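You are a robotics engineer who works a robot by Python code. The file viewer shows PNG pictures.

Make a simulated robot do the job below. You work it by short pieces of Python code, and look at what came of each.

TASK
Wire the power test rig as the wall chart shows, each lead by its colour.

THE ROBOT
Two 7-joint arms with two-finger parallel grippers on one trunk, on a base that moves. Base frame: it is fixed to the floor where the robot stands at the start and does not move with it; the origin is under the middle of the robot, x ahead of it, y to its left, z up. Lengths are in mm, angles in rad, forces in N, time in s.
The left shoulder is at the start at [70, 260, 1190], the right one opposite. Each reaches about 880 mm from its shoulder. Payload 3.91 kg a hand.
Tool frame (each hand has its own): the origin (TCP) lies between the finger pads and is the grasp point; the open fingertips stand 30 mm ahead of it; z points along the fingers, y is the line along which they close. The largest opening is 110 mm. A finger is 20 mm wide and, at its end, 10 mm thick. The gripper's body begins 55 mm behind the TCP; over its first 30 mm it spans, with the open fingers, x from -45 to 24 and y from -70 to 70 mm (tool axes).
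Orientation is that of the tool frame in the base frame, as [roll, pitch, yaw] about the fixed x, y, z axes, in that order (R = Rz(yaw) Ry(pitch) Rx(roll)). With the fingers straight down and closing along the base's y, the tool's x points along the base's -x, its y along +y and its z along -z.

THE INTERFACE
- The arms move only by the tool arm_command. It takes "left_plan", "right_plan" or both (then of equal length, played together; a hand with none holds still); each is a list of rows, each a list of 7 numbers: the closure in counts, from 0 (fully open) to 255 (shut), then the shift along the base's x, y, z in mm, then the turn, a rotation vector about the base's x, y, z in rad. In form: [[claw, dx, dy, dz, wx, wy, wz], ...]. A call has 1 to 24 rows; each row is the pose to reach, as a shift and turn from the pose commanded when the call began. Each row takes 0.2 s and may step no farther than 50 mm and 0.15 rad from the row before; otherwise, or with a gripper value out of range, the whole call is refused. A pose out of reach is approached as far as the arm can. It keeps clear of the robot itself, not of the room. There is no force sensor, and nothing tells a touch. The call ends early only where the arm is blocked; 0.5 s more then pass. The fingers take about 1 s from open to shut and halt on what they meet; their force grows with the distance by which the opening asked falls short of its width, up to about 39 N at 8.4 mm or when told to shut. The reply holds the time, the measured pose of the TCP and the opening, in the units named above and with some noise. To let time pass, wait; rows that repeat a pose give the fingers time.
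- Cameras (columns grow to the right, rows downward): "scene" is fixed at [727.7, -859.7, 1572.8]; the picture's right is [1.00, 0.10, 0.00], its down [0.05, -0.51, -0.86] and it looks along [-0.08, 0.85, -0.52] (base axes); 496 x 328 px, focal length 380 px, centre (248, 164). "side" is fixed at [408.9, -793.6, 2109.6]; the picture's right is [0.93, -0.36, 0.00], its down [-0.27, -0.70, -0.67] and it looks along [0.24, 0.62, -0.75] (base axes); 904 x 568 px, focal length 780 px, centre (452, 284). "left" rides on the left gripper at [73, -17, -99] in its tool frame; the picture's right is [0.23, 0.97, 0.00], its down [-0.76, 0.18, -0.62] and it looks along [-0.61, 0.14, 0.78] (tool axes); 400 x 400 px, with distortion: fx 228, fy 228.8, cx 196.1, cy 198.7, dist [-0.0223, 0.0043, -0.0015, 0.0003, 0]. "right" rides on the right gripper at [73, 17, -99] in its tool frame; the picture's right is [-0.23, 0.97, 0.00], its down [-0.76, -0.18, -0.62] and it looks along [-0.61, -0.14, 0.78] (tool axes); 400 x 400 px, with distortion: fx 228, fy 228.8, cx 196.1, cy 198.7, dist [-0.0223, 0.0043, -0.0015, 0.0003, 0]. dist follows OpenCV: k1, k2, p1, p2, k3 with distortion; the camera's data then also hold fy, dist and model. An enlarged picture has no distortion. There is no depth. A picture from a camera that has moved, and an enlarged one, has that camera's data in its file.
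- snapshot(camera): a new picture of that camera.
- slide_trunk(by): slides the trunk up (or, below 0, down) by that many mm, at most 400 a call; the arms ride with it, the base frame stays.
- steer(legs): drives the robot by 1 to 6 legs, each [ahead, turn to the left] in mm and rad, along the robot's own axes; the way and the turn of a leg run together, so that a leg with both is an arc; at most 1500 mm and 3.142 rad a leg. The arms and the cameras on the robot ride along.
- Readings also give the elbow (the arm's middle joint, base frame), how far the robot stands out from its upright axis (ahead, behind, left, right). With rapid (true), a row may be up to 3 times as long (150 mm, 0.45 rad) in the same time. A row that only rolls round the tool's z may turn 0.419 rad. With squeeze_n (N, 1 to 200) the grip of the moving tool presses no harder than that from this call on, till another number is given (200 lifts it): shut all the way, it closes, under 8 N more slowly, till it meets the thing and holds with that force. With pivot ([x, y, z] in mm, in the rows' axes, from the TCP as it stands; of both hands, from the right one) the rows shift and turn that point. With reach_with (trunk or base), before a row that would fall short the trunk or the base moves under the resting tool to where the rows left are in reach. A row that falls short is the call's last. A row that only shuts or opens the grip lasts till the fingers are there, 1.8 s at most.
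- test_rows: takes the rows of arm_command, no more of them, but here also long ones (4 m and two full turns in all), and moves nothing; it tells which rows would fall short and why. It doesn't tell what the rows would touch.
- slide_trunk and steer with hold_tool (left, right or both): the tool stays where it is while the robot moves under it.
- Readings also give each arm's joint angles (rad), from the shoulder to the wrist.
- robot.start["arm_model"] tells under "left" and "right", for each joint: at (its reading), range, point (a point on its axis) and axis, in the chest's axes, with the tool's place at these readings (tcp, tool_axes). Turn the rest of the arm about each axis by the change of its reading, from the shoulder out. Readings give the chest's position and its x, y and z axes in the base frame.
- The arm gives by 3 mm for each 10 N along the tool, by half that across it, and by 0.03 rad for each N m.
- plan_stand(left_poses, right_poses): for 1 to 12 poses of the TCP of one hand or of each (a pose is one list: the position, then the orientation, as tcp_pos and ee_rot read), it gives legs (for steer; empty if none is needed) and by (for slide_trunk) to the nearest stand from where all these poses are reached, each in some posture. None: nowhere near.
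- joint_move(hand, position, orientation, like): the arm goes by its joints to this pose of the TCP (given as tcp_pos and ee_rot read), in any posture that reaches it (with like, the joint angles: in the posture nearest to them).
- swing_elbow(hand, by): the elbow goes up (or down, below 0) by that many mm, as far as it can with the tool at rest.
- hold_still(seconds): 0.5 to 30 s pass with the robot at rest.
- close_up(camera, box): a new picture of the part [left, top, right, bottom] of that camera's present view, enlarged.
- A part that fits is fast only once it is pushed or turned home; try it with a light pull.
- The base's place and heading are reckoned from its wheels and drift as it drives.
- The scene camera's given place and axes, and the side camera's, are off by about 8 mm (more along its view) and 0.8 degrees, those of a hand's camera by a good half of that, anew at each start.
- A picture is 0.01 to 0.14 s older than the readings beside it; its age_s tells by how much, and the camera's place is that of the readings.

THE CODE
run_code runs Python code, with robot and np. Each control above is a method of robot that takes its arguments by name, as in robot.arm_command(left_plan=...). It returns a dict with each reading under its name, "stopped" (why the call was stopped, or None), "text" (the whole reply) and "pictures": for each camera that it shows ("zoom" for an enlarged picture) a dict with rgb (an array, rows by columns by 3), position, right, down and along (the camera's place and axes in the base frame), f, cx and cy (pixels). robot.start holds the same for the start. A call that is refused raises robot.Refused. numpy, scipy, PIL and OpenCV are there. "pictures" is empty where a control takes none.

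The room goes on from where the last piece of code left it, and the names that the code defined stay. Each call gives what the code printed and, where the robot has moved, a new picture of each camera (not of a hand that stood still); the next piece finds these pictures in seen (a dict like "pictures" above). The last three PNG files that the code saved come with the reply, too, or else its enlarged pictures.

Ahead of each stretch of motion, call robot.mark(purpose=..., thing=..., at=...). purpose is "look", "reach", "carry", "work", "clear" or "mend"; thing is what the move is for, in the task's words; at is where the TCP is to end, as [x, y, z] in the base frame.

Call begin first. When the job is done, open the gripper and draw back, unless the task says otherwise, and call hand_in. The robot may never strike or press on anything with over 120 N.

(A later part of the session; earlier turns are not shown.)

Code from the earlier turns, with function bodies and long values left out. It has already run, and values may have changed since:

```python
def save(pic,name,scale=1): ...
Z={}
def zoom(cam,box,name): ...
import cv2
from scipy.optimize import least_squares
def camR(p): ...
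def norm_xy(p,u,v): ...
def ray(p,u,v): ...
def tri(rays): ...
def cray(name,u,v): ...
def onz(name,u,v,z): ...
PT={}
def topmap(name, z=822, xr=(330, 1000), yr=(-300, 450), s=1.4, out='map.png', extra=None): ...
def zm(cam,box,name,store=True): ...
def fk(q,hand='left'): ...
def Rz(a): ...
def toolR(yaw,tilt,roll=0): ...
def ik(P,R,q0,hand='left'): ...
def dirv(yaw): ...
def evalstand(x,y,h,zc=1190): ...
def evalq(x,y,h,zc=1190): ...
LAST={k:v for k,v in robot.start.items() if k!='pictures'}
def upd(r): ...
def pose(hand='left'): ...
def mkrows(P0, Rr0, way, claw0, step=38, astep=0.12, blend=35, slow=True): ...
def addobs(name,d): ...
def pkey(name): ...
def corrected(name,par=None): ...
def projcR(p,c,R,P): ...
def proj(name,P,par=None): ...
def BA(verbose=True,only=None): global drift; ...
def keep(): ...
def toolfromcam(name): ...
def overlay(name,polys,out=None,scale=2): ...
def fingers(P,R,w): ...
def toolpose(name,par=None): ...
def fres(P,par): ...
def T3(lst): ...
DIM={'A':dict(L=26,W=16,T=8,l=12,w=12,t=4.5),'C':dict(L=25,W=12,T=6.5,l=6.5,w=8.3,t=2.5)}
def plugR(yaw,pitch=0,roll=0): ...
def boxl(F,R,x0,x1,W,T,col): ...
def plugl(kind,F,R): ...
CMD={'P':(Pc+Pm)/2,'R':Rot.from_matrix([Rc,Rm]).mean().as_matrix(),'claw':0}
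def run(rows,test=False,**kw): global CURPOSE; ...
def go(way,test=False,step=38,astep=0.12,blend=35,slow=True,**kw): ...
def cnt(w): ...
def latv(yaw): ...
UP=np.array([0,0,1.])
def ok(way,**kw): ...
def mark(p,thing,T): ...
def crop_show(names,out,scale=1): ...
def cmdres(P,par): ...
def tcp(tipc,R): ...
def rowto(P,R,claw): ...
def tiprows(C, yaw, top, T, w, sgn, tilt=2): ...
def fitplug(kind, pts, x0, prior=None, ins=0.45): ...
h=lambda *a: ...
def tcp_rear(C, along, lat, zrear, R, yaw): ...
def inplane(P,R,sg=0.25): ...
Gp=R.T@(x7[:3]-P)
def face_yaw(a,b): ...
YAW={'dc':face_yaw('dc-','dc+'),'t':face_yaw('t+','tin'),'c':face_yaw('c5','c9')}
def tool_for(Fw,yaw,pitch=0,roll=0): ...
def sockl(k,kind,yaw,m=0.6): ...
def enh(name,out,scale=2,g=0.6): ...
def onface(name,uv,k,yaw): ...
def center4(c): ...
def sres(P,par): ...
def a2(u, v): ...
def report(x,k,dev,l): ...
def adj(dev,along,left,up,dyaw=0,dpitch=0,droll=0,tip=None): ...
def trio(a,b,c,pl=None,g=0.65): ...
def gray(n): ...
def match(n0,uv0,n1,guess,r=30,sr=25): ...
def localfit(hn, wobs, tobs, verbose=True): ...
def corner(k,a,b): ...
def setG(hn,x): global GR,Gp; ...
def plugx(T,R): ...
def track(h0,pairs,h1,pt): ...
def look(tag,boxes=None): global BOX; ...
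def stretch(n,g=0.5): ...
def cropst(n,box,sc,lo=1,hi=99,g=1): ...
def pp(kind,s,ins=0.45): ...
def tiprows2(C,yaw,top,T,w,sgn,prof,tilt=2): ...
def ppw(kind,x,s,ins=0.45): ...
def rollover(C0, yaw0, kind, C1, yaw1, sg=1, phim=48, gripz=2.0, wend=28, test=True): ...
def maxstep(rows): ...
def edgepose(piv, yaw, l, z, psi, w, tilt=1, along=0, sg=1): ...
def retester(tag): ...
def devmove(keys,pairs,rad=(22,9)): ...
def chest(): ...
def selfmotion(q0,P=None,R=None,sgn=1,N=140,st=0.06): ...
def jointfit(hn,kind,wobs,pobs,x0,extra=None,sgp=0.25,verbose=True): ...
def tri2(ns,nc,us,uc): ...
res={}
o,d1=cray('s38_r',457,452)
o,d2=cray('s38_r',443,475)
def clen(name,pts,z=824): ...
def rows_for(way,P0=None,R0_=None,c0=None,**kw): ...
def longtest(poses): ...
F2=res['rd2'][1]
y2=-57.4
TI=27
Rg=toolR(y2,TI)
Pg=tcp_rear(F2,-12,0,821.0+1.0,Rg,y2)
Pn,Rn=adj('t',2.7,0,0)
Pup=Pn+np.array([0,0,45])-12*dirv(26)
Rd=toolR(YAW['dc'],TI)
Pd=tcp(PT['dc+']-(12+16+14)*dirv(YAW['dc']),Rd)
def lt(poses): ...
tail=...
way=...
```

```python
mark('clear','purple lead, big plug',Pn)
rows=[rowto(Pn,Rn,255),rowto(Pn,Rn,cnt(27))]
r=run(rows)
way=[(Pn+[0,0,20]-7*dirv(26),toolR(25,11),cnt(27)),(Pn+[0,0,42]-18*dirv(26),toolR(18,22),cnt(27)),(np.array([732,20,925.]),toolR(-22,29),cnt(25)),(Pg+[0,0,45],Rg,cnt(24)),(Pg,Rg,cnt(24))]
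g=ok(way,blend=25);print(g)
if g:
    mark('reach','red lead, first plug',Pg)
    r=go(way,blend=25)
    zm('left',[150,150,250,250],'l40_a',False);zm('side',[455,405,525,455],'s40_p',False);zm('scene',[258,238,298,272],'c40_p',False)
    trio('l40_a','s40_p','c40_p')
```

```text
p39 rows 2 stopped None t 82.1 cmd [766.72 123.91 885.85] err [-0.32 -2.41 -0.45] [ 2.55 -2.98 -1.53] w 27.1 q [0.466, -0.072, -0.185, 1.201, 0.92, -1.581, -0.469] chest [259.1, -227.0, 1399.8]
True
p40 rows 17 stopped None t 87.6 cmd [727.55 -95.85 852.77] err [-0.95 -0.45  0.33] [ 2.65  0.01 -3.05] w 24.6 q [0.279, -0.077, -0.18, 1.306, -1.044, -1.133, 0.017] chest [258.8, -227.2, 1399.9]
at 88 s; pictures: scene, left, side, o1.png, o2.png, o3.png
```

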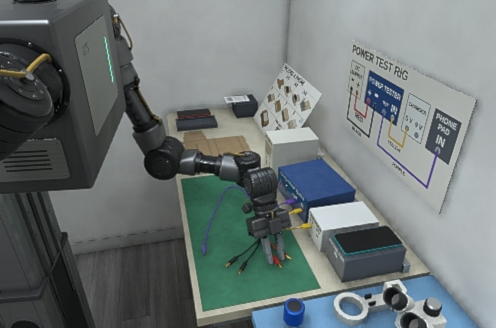

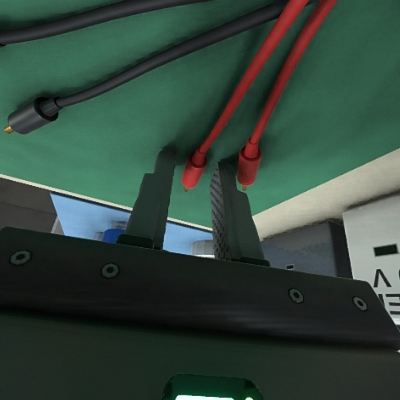

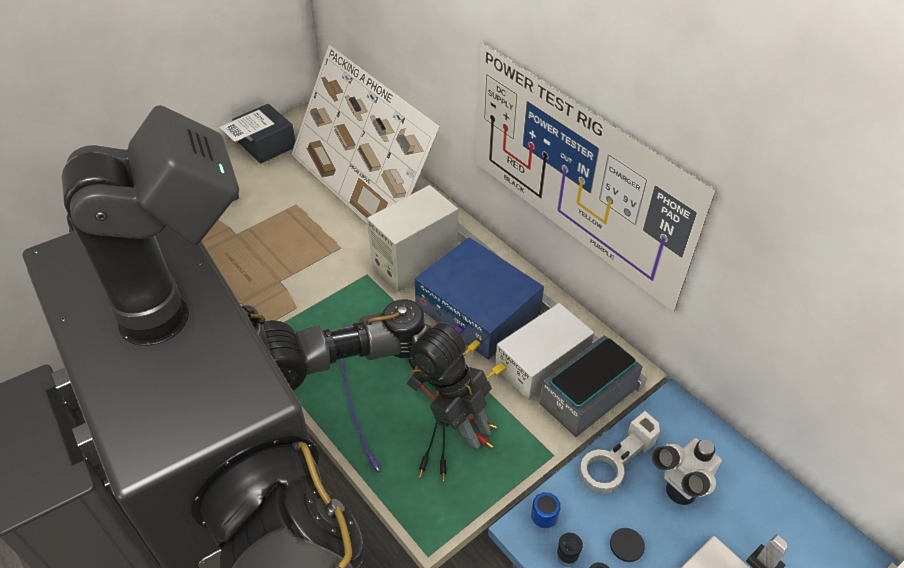

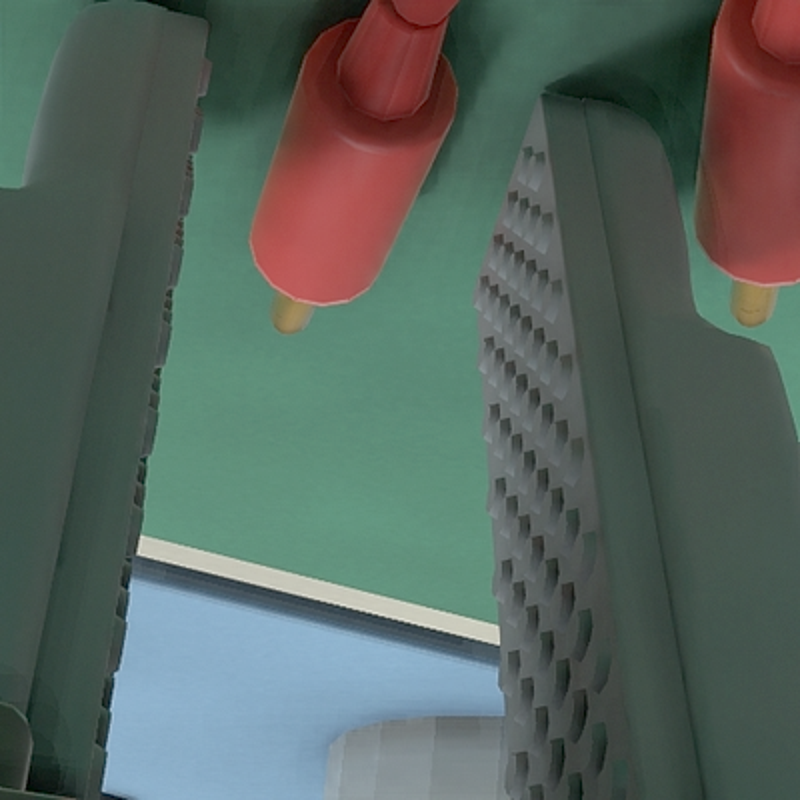

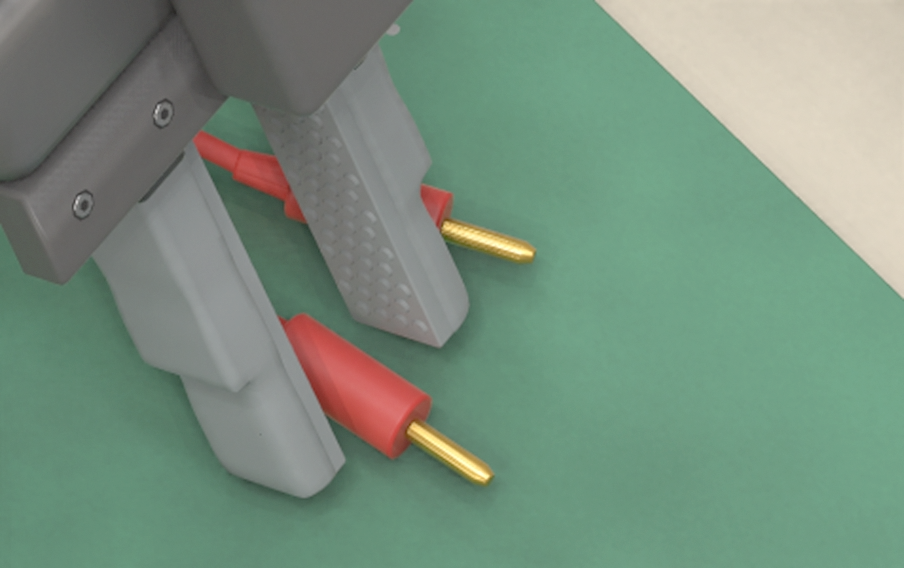

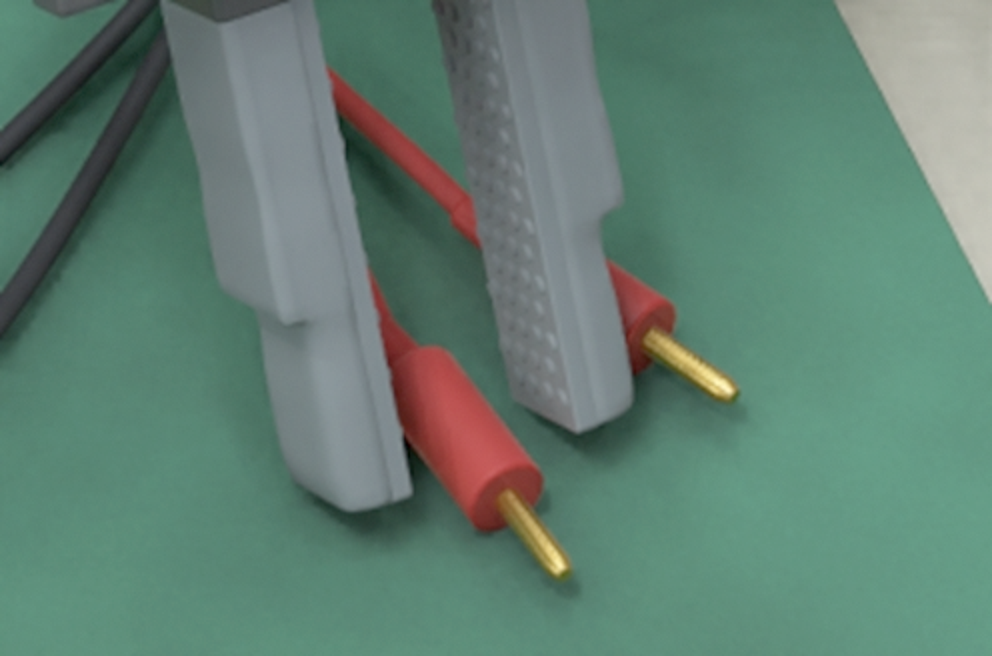

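```python
for nm,us,uc in[('Lfront',(440,347),(581,434)),('Rfront',(345,461),(411,496)),('Lrear',(353,318),(511,399)),('tip',(490,479),(564,574)),('F',(411,427),(506,497))]:
    P,e=tri2('s40_p','c40_p',us,uc);d=P-F2;print(nm,P,e.round(2),'along %.1f left %.1f up %.1f'%(d@dirv(y2),d@latv(y2),d[2]))
T,R=toolpose('l40_a')
for p in[(-10,12.3,30),(-10,-12.3,30),(10,12.3,30)]:
    d=T+R@np.array(p)-F2;print(p,'along %.1f left %.1f up %.1f'%(d@dirv(y2),d@latv(y2),d[2]))
print({k:v for k,v in LAST.items() if 'elbow' in k})
print(proj('l40_a',F2+16*dirv(y2))*2,proj('l40_a',F2-26*dirv(y2))*2)
```

```text
Lfront [ 751.22 -106.81  828.84] [0.15 0.15] along -4.0 left 14.3 up 1.9
Rfront [ 728.3  -121.75  829.66] [0.1 0.1] along -3.7 left -13.1 up 2.8
Lrear [741.57 -92.61 820.74] [0.17 0.17] along -21.1 left 13.8 up -6.2
tip [ 749.83 -131.64  827.25] [0.09 0.09] along 16.2 left -0.3 up 0.3
F [ 741.36 -118.39  827.45] [0.03 0.03] along 0.5 left -0.3 up 0.5
(-10, 12.3, 30) along -3.2 left 12.1 up 2.9
(-10, -12.3, 30) along -3.2 left -12.5 up 2.8
(10, 12.3, 30) along -21.0 left 12.2 up -6.2
{'left_elbow': [407.7, 37.1, 1047.7], 'right_elbow': [355.6, -815.1, 1537.4]}
[291.1  329.94] [383.26  84.58]
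at 88 s; pictures: none, as the robot has not moved
```

```python
mark('reach','red lead, first plug',CMD['P'])
r=run([rowto(CMD['P']+[0,0,0.2],CMD['R'],255)])
zm('left',[165,140,235,210],'l41_a',False);zm('side',[455,405,525,455],'s41_p',False);zm('scene',[258,238,298,272],'c41_p',False)
trio('l41_a','s41_p','c41_p')
```

```text
p41 rows 1 stopped None t 88.6 cmd [727.55 -95.85 852.97] err [-1.05 -0.95  0.33] [ 2.65  0.01 -3.05] w 10.6 q [0.279, -0.077, -0.18, 1.307, -1.045, -1.134, 0.019] chest [259.1, -227.2, 1399.8]
at 89 s; pictures: scene, left, side, o1.png, o2.png, o3.png
```

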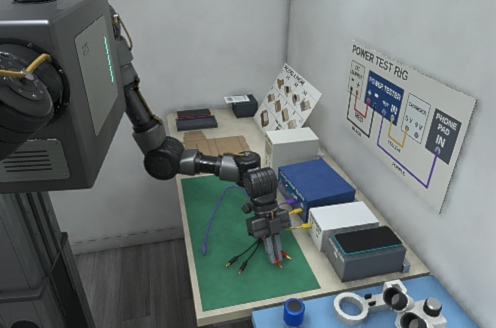

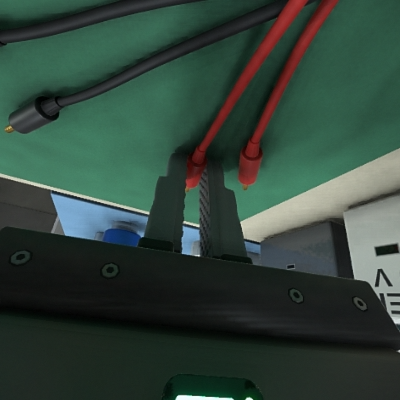

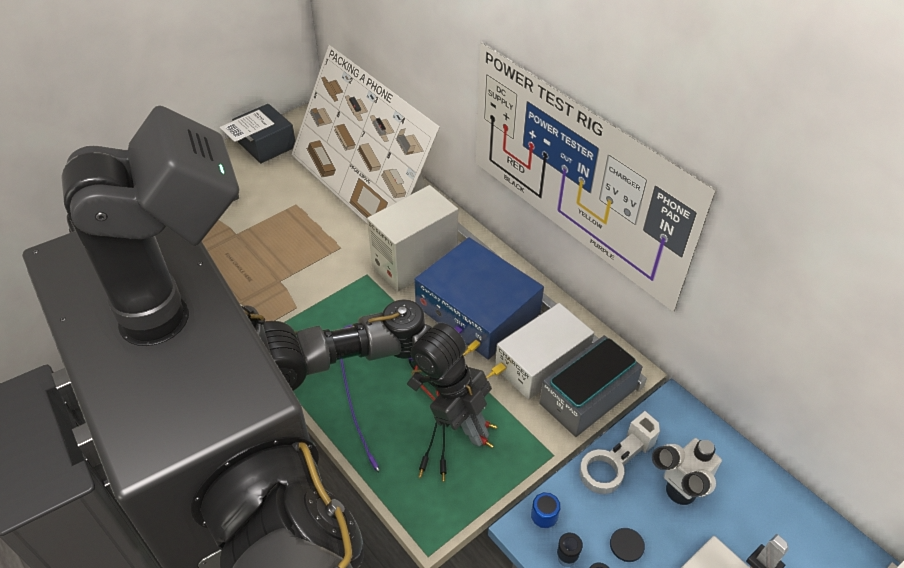

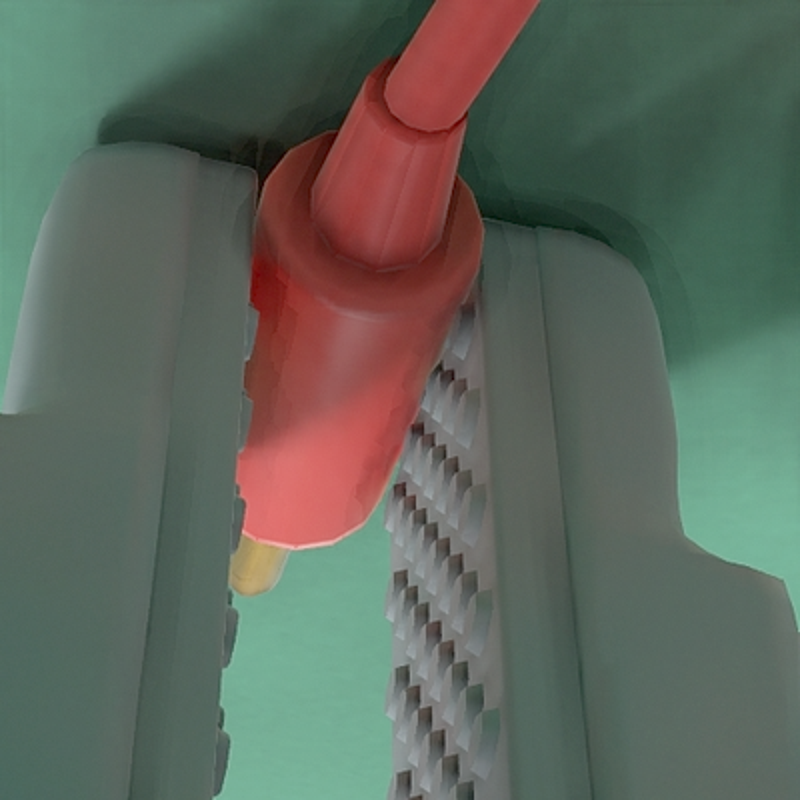

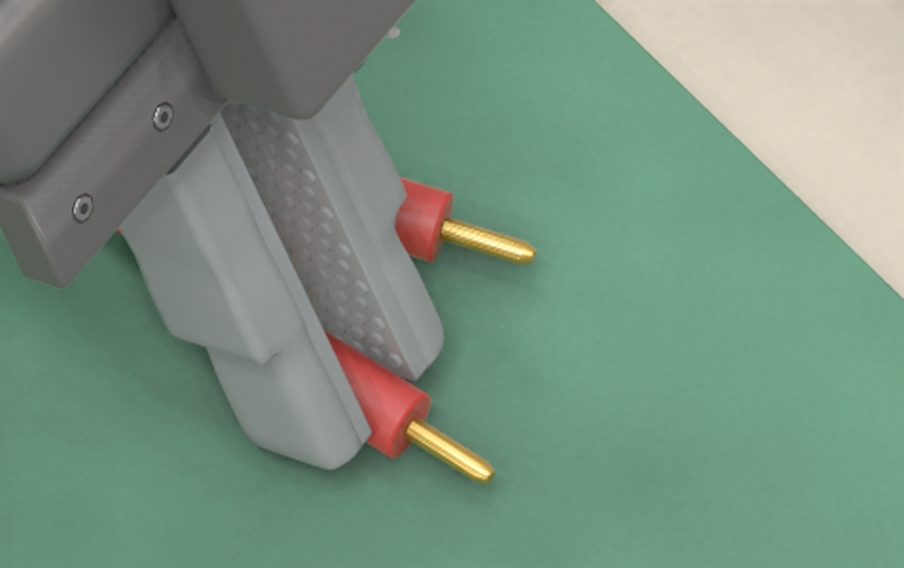

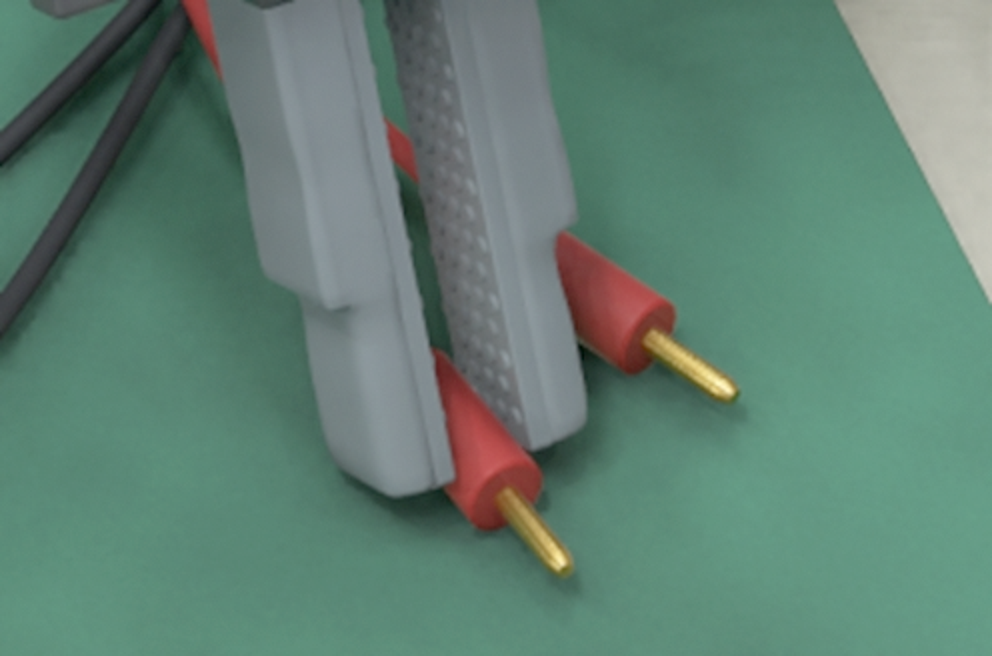

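```python
def circ(c,R,r,n=24): return [c+R@np.array([0,r*np.cos(a),r*np.sin(a)]) for a in np.linspace(0,2*np.pi,n+1)]
def banl(x):
    R=plugR(*x[3:]);F=x[:3];o=[]
    for s,r,col in[(0,6,(0,255,255)),(-26,6,(0,255,255)),(-36,2.3,(0,255,255)),(0,2,(0,0,255)),(13.5,2,(0,0,255)),(16,0.9,(0,0,255))]: o.append((circ(F+s*R[:,0],R,r),col))
    return o
pobs=[('s41_p',[16,0,0],np.array([490,476]),1.5),('s41_p',[0,0,0],np.array([411,427]),2),('c41_p',[16,0,0],h(566,571),1),('c41_p',[0,0,0],h(506,496),1),('l41_a',[-26,0,0],h(372,224),2),('l41_a',[-36,0,0],h(424,88),3),('l41_a',[16,0,0],h(250,577),3)]
x,T,R=jointfit('l41_a','B',[],pobs,np.r_[F2,y2,0,0],extra=lambda x,T,R:[x[5]/0.1])
setG('l41_a',x);print(Gp)
trio('l41_a','s41_p','c41_p',banl(x))
```

```text
local [0.44 0.   0.31] bias [ 0.13 -0.88 -0.45] x [ 741.36 -117.93  827.2   -57.09    0.89   -0.  ] sd [0.16 0.39 0.52 0.4  0.63 0.1 ] res [ 0.2  0.7 -0.6 -0.7  0.1  0.1  0.1 -0.1  0.9 -1.6 -1.   1.7 -0.6  0.8  0.5 -0.4 -0. ]
[-11.04   0.13  34.  ]
at 89 s; pictures: o1.png, o2.png, o3.png
```

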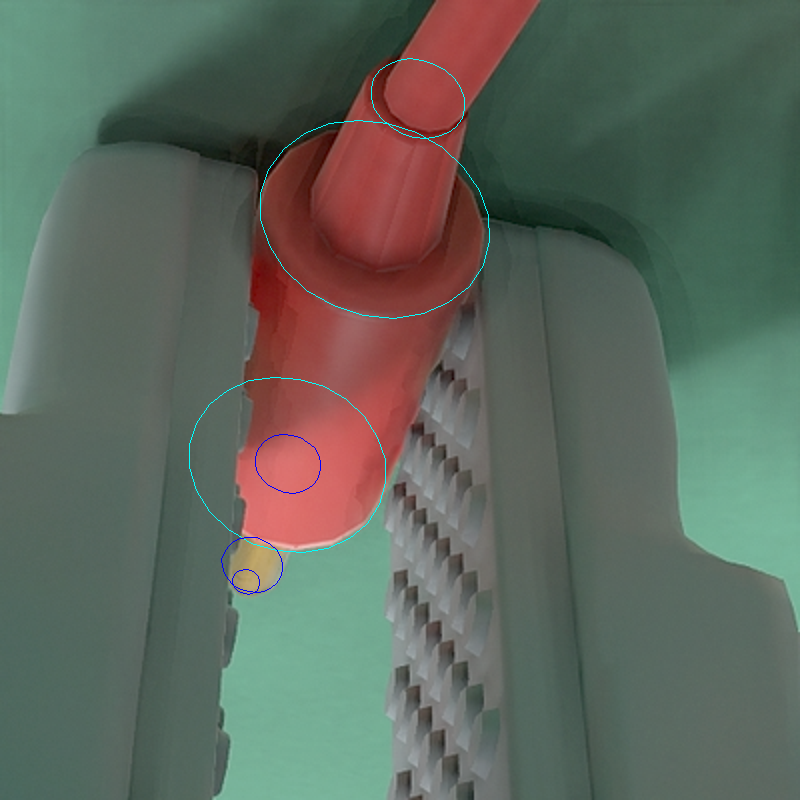

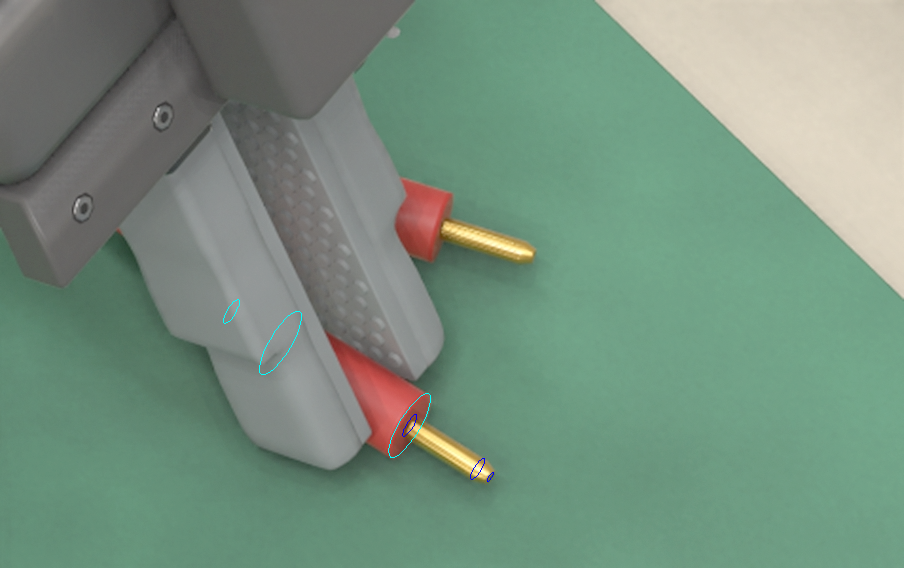

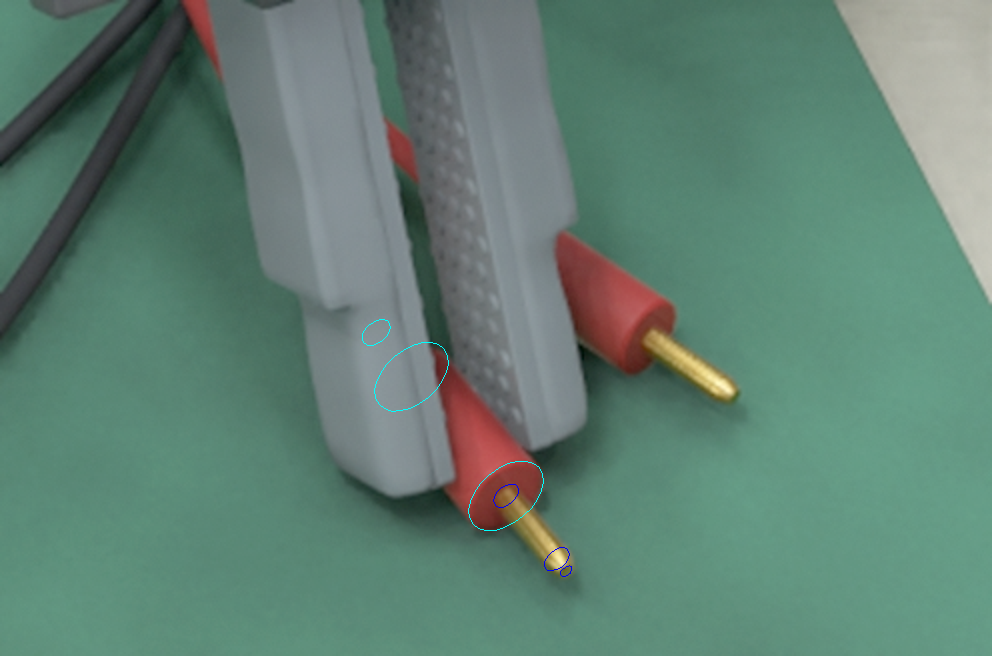

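```python
yd=YAW['dc']
def W_(F,yaw,pitch=0,c=255):
    P,R_=tool_for(F,yaw,pitch,0);return (P,R_,c)
Fpre=PT['dc+']-30*dirv(yd)
for pk in[(10,960),(20,960),(20,975),(10,940)]:
    way=[W_([735,-108,872],-55,3),W_([690,-10,pk[1]-15],-30,pk[0]),W_([652,110,pk[1]],-5,pk[0]),W_([645,230,905],12,5),W_(Fpre-[6,2,-3],yd,0),W_(Fpre,yd,0)]
    rows=rows_for(way,step=42);t=robot.test_rows(left_plan=rows[:24]);print(pk,len(rows),maxstep(rows),t['text'][:200])
```

```text
(10, 960) 15 (np.float64(41.43478492630844), np.float64(0.11780972450961742), np.float64(0.11794364059665285)) every row is in reach
(20, 960) 16 (np.float64(41.24400155416575), np.float64(0.11851679355923832), np.float64(0.12225075984976548)) every row is in reach
(20, 975) 16 (np.float64(41.24400155416575), np.float64(0.11851679355923825), np.float64(0.12225075984976548)) every row is in reach
(10, 940) 15 (np.float64(40.80907092412308), np.float64(0.11774139984801509), np.float64(0.11774457054659498)) every row is in reach
at 89 s; pictures: scene, side
```

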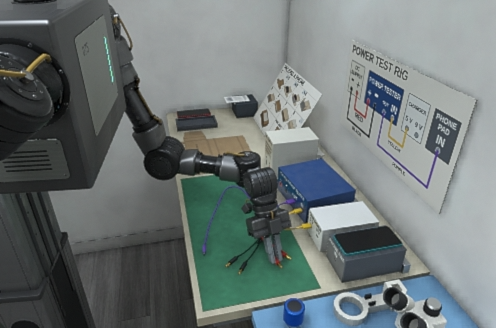

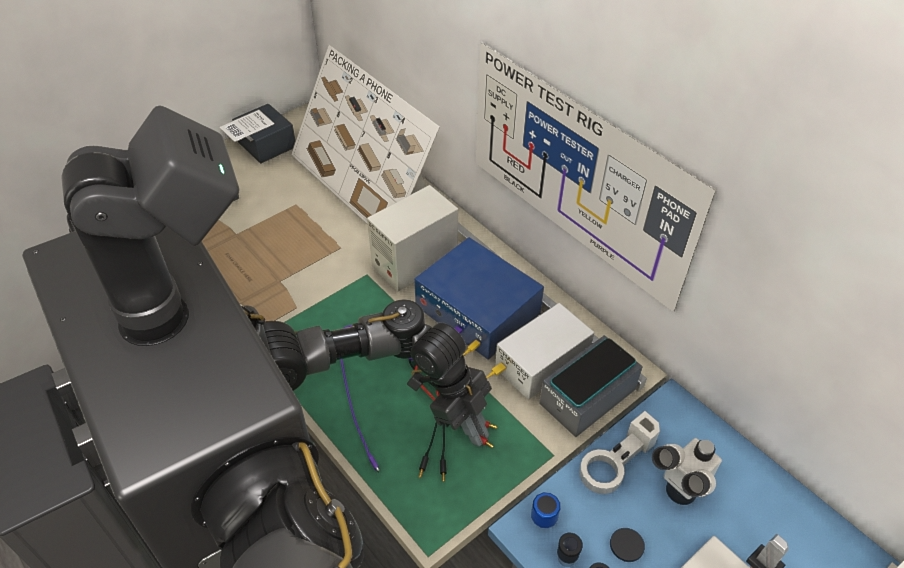

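```python
way=[W_([735,-108,872],-55,3),W_([690,-10,945],-30,15),W_([652,110,962],-5,15),W_([645,215,915],10,6)]
mark('carry','red lead, first plug to DC supply +',tool_for(Fpre,yd)[0])
print(ok(way,step=40))
r=go(way,step=40)
zm('side',[340,270,540,460],'s42_k',False);zm('scene',[205,165,315,280],'c42_k',False)
enh('s42_k','o1',1,0.7);enh('c42_k','o2',2,0.7)
```

```text
True
p42 rows 13 stopped None t 91.7 cmd [618.02 210.67 937.47] err [-0.02 -1.37  1.83] [-1.39  0.69 -3.7 ] w 10.6 q [-0.038, 0.459, 0.105, 1.993, -1.199, -1.07, 1.286] chest [259.0, -227.3, 1399.3]
at 92 s; pictures: scene, left, side, o1.png, o2.png
```

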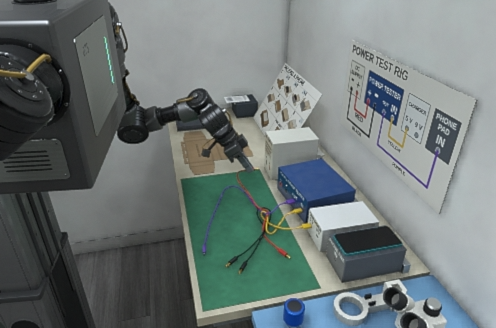

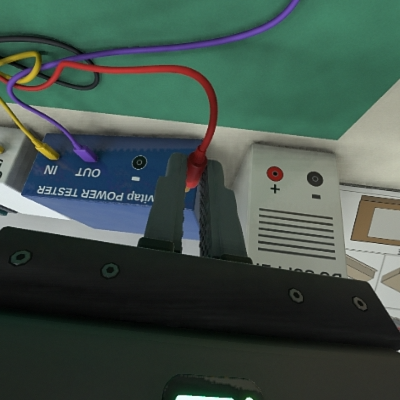

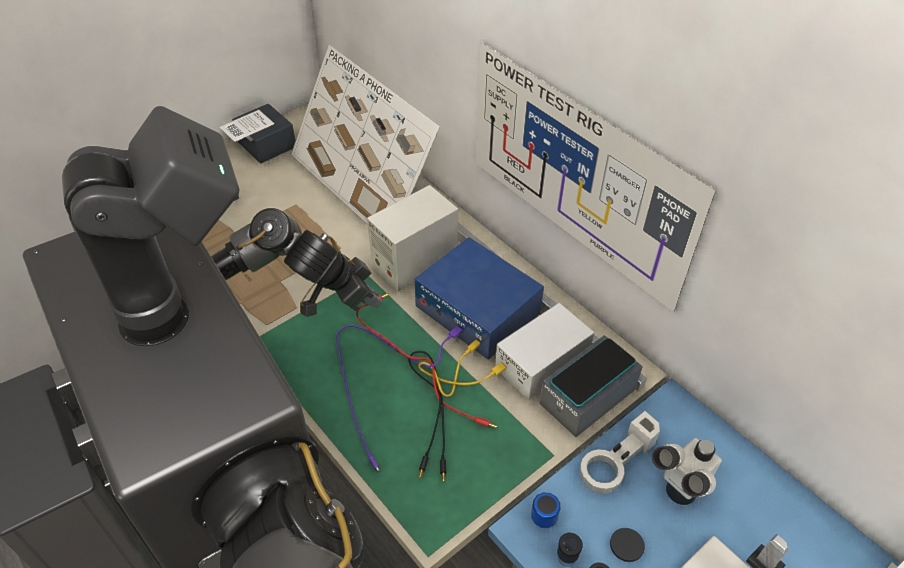

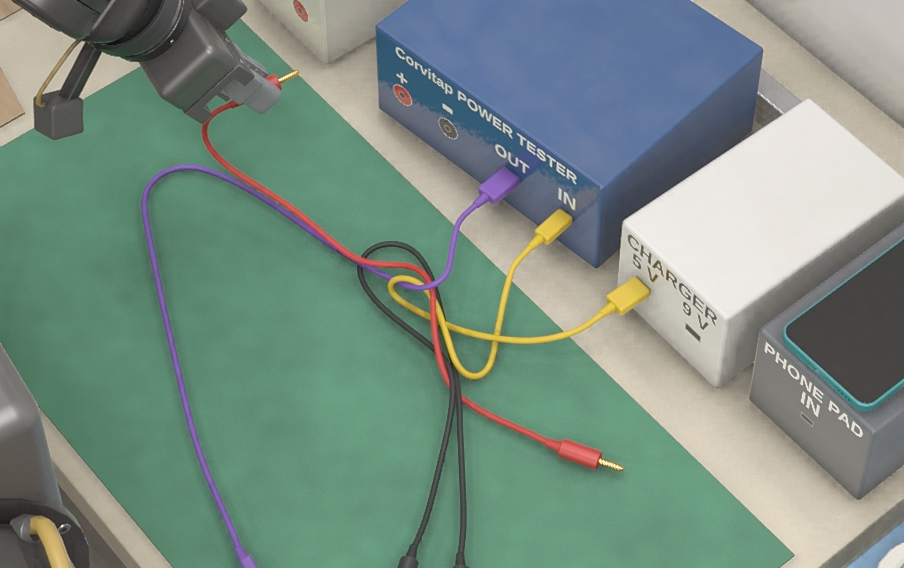

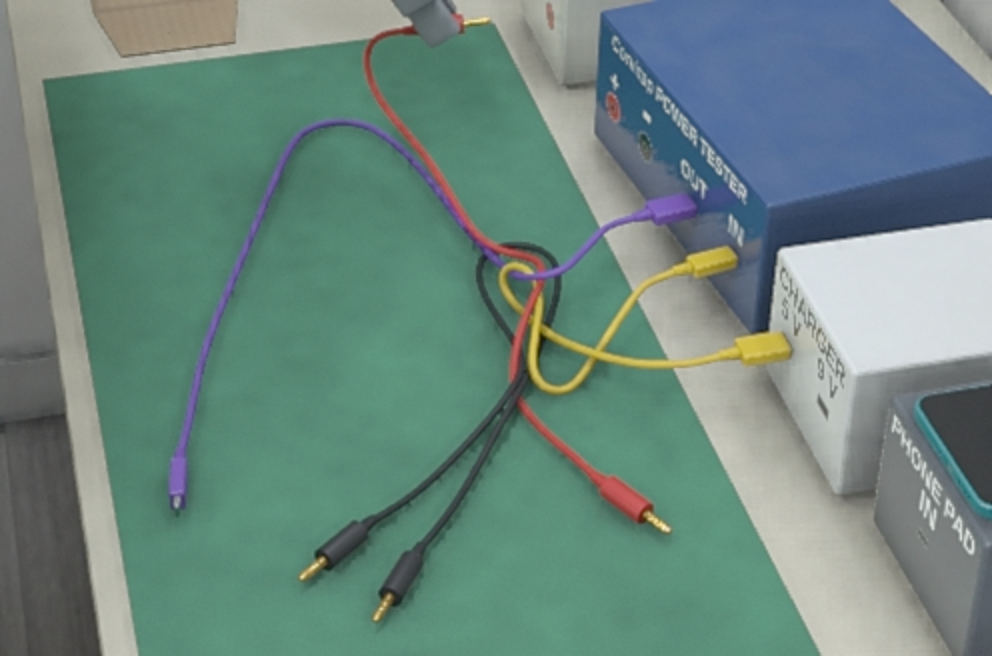

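```python
zm('left',[240,130,350,240],'l42_d',False);zm('left',[165,140,235,210],'l42_a',False)
zm('side',[362,240,418,290],'s42_d',False);zm('scene',[255,150,285,180],'c42_d',False)
way=[W_(Fpre-[9,14,-8],yd-1,1),W_(Fpre,yd,0)]
if ok(way):
    r=go(way)
    a,b,c=look('43',[[160,140,240,220],[350,250,406,286],[246,158,278,182]])
    T,R=toolpose(a);x=plugx(T,R);report(x,'dc+','dc',16)
    trio(a,b,c,banl(x)+[(circ(PT['dc+'],plugR(yd),2.5),(255,0,255))])
```

```text
p43 rows 4 stopped None t 93.1 cmd [639.61 305.43 883.1 ] err [-1.11 -2.13 -0.  ] [-5.06  2.75 -4.13] w 10.6 q [0.059, 0.506, 0.11, 1.606, -0.979, -0.998, 1.079] chest [259.2, -227.2, 1399.3]
tip rel socket: along -16.39 left -0.38 up -0.61 | dyaw -0.04 pitch -0.18 roll -0.14
at 93 s; pictures: scene, left, side, o1.png, o2.png, o3.png
```

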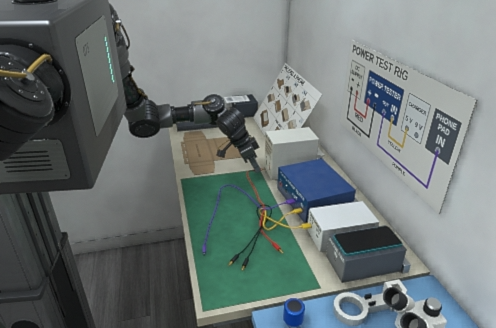

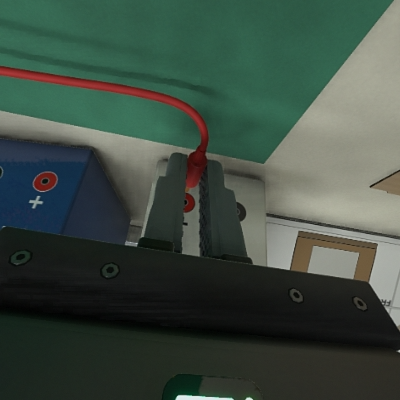

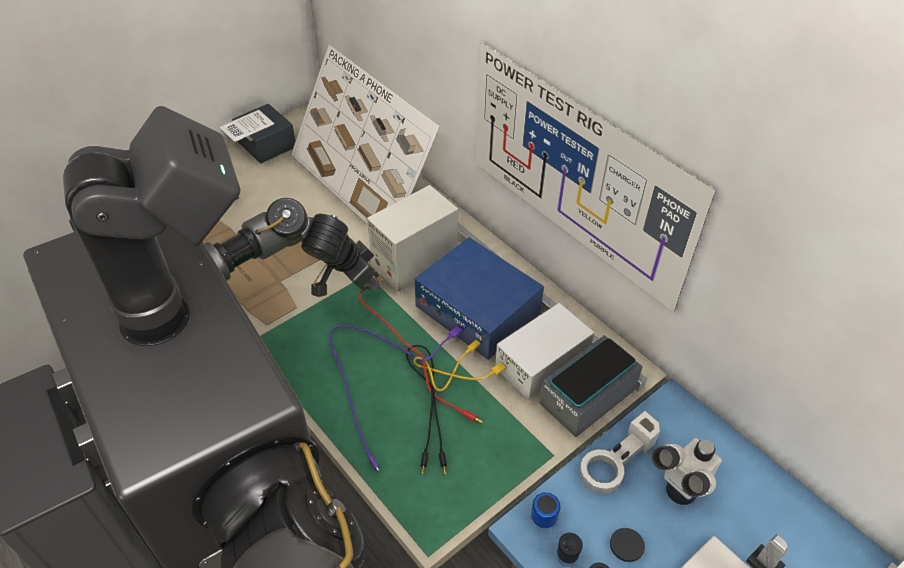

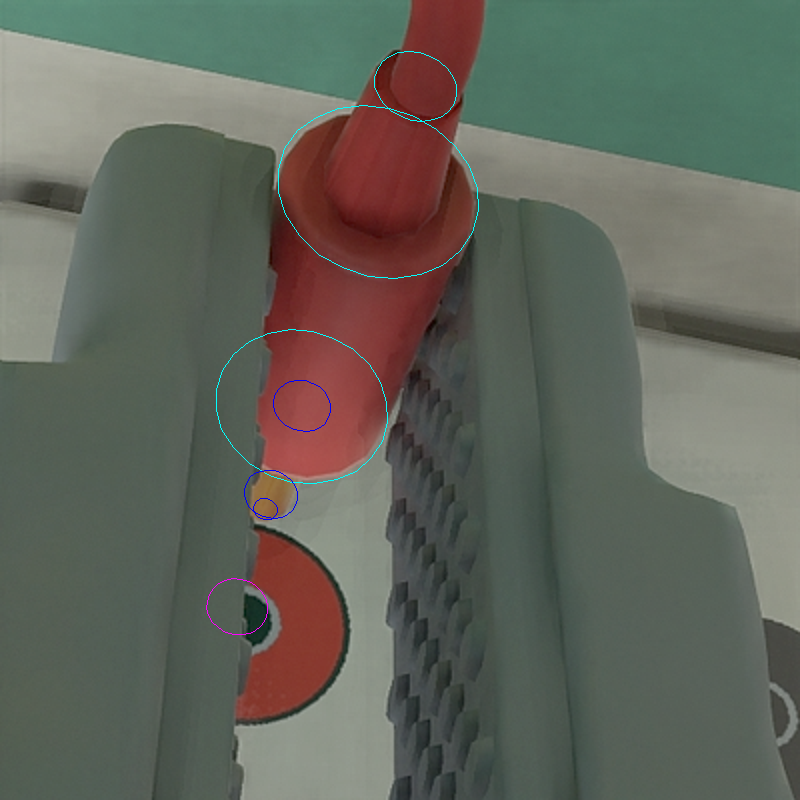

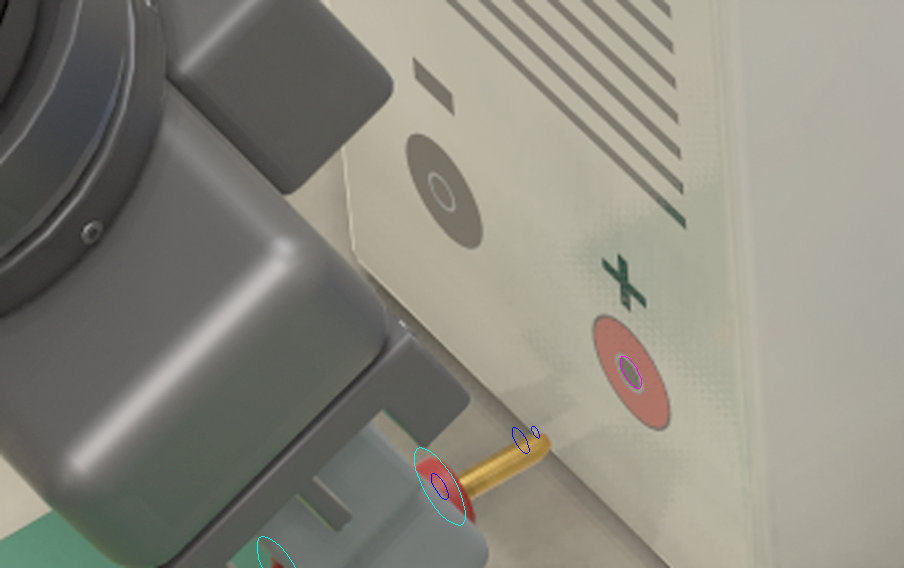

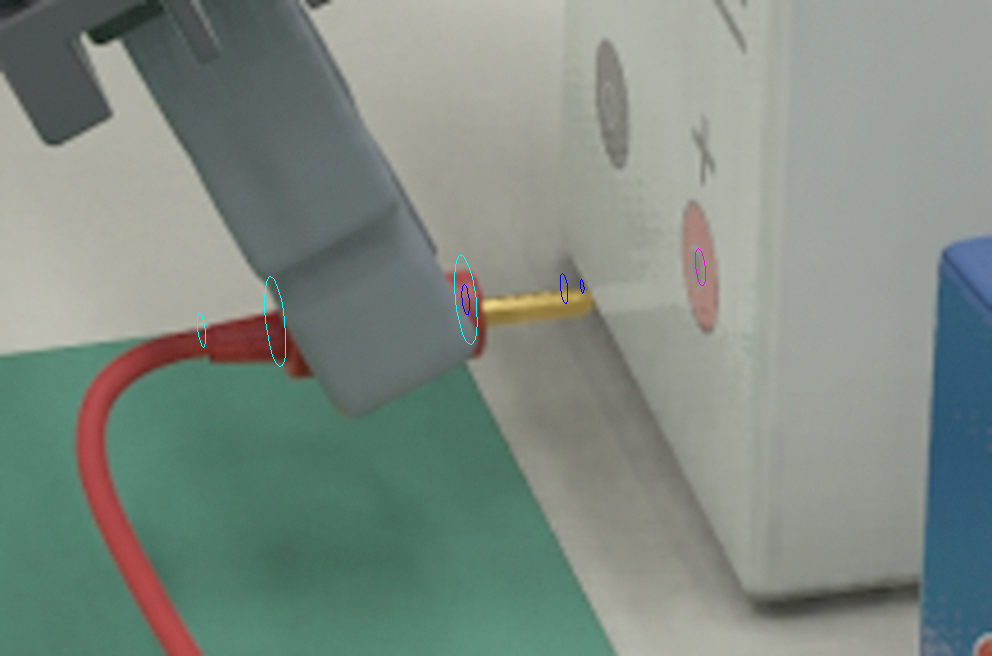

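```python
def ringfit(name,k,dev,r0=9.0,sr=2.5,angs=None,c0=(0,0),sign=1,fixr=None,verbose=True):
    y=YAW[dev];im=cv2.GaussianBlur(np.array(Z[name]['rgb']).astype(np.float32),(0,0),1.0);g=im[...,1]
    c=np.array(c0,float);r=r0
    if angs is None: angs=np.arange(0,360,6)
    for it,s_ in enumerate([sr,1.0,0.6]):
        pts=[]
        for a in np.radians(angs):
            rr=np.linspace(r-s_,r+s_,61);L=c[None]+rr[:,None]*[np.cos(a),np.sin(a)]
            uv=proj(name,PT[k]+L[:,:1]*latv(y)+L[:,1:]*UP).astype(np.float32)
            if uv.min()<2 or uv[:,0].max()>g.shape[1]-3 or uv[:,1].max()>g.shape[0]-3: continue
            v=cv2.remap(g,uv[None,:,0]-0.5,uv[None,:,1]-0.5,cv2.INTER_LINEAR)[0];d=sign*np.gradient(cv2.GaussianBlur(v[None],(0,0),1.5)[0]);j=d.argmax()
            if 0<j<60: pts.append(L[j])
        pts=np.array(pts)
        f=(lambda v:np.linalg.norm(pts-v[:2],axis=1)-v[2]) if fixr is None else (lambda v:np.r_[np.linalg.norm(pts-v[:2],axis=1)-fixr,v[2]-fixr])
        s=least_squares(f,np.r_[c,r],loss='cauchy',f_scale=0.15);c=s.x[:2];r=s.x[2]
    if verbose: print(name,k,'centre',c.round(2),'r %.2f'%r,'n',len(pts),'mad %.2f'%np.median(abs(s.fun)))
    return proj(name,PT[k]+c[0]*latv(y)+c[1]*UP),c,r
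for n in['s43_g','c43_g','l42_d','s42_d','c42_d']:
    for k in['dc+','dc-']:
        try: ringfit(n,k,'dc')
        except Exception as e: print(n,k,e)
uvc,c_,r_=ringfit('l43_b','dc+','dc',angs=np.arange(-80,81,5),c0=(0.6,1.3))
print(uvc*2)
```

```text
s43_g dc+ centre [-0.16  0.03] r 9.09 n 60 mad 0.08
s43_g dc- centre [-0.2   0.11] r 9.06 n 60 mad 0.08
c43_g dc+ centre [ 0.35 -0.18] r 9.05 n 60 mad 0.23
c43_g dc- centre [ 0.12 -0.16] r 9.03 n 60 mad 0.18
l42_d dc+ centre [-0.69  0.95] r 8.96 n 60 mad 0.05
l42_d dc- centre [-1.01  1.01] r 8.94 n 60 mad 0.04
s42_d dc+ centre [-0.42  0.24] r 9.08 n 60 mad 0.07
s42_d dc- centre [-0.39  0.3 ] r 9.05 n 60 mad 0.08
c42_d dc+ centre [-0.27  0.17] r 9.18 n 60 mad 0.19
c42_d dc- centre [-0.35  0.17] r 9.11 n 60 mad 0.18
l43_b dc+ centre [0.45 1.26] r 8.98 n 33 mad 0.02
[240.77 621.71]
at 93 s; pictures: none, as the robot has not moved
```

```python
zm('side',[370,266,398,283.6],'s43_h',False);zm('scene',[256,163,274,174.9],'c43_h',False);zm('left',[172,176,208,212],'l43_c',False)
trio('l43_c','s43_h','c43_h')
```

```text
at 93 s; pictures: o1.png, o2.png, o3.png
```

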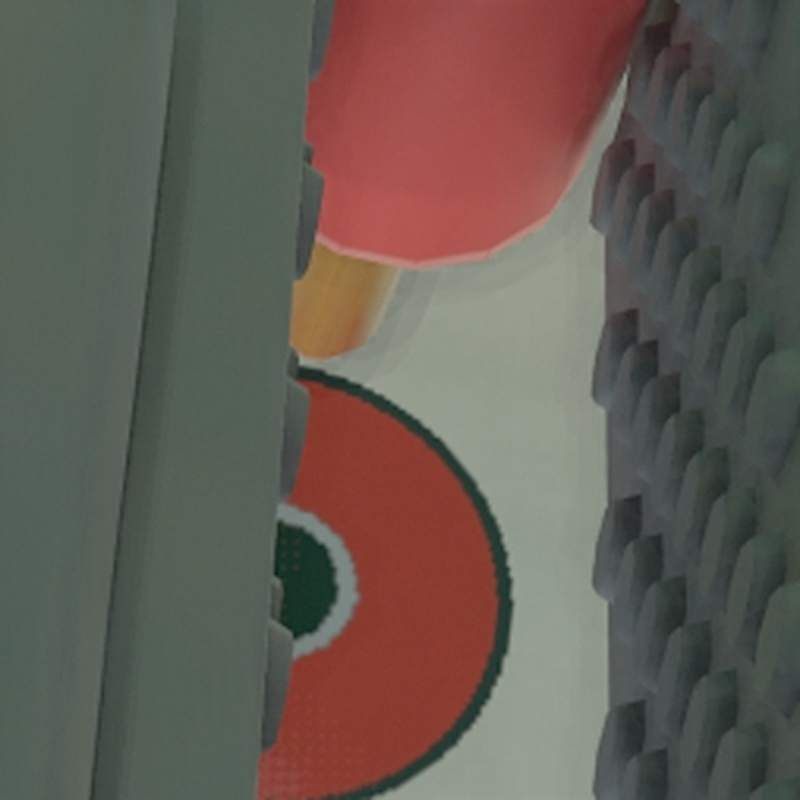

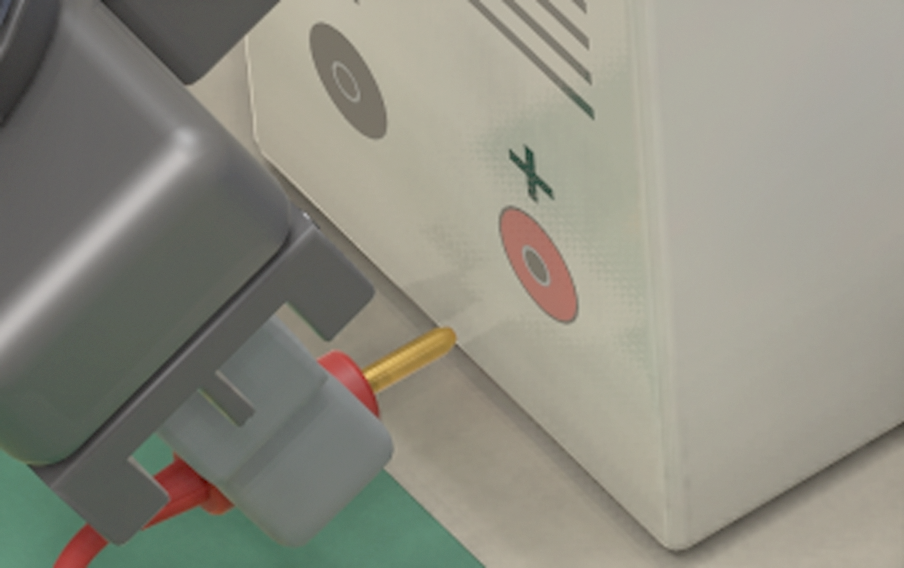

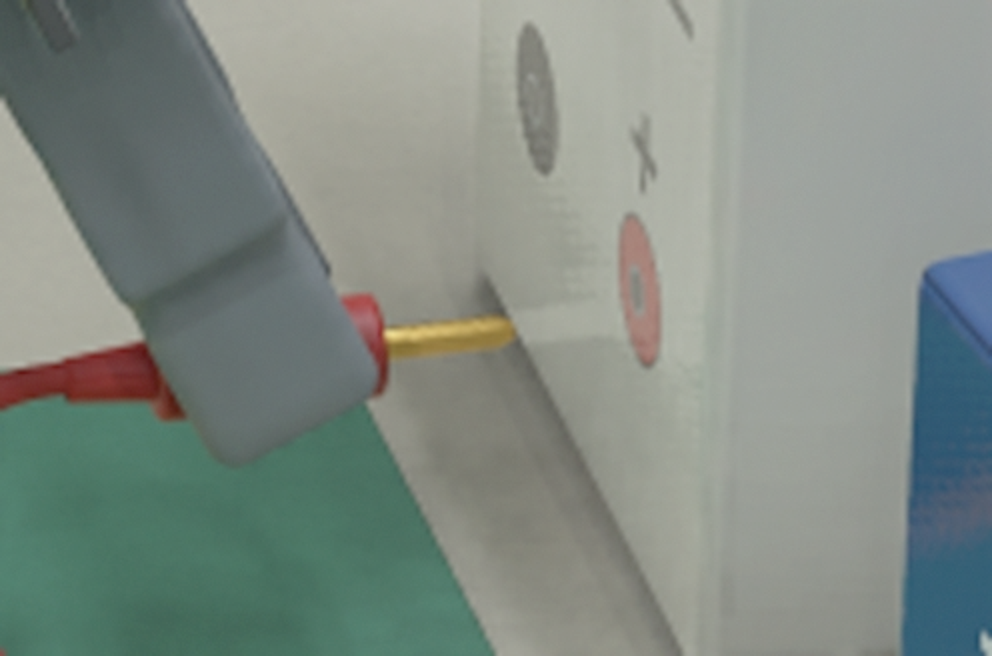

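```python
uvc,c_,r_=ringfit('l43_c','dc+','dc',angs=np.arange(-75,66,4),c0=(0.45,1.26),sr=1.0)
wobs=[('l43_c',PT['dc+'],uvc,1.0)]
pobs=[('s43_h',[16,0,0],np.array([453,335]),1.5),('c43_h',[16,0,0],h(515,329),1),('c43_h',[-36,0,0],h(68,382),1.5),('l43_c',[13.5,0,0],h(326,312),3),('l43_b',[-26,0,0],h(375,195),2),('l43_b',[-36,0,0],h(420,82),3)]
x,T,R=jointfit('l43_c','B',wobs,pobs,x,extra=lambda x,T,R:[x[5]/0.1])
report(x,'dc+','dc',16);print(Gp,R.T@(x[:3]-T))
for n,ms in[('s43_h',None),('c43_h',None)]: ringfit(n,'dc+','dc')
trio('l43_c','s43_h','c43_h',banl(x)+[(circ(PT['dc+'],plugR(yd),2.4),(255,0,255))])
```

```text
l43_c dc+ centre [0.57 1.27] r 8.92 n 31 mad 0.02
local [-0.2  -0.72 -1.08] bias [-2.29 -2.14 -1.07] x [662.5  311.65 855.42  18.26   0.57   0.  ] sd [0.14 0.16 0.18 0.31 0.38 0.1 ] res [ 0.2  0.3  0.4 -1.2 -0.5 -0.3 -0.2  0.1 -0.7 -1.1  0.5 -0.8 -0.8  1.   0.1  0.2  0. ]
tip rel socket: along -15.04 left -1.28 up -2.32 | dyaw -0.61 pitch 0.57 roll 0.00
[-11.04   0.13  34.  ] [-12.28   0.03  35.52]
s43_h dc+ centre [-0.3   0.14] r 9.06 n 60 mad 0.08
c43_h dc+ centre [-0.17  0.07] r 9.14 n 60 mad 0.18
at 93 s; pictures: o1.png, o2.png, o3.png
```

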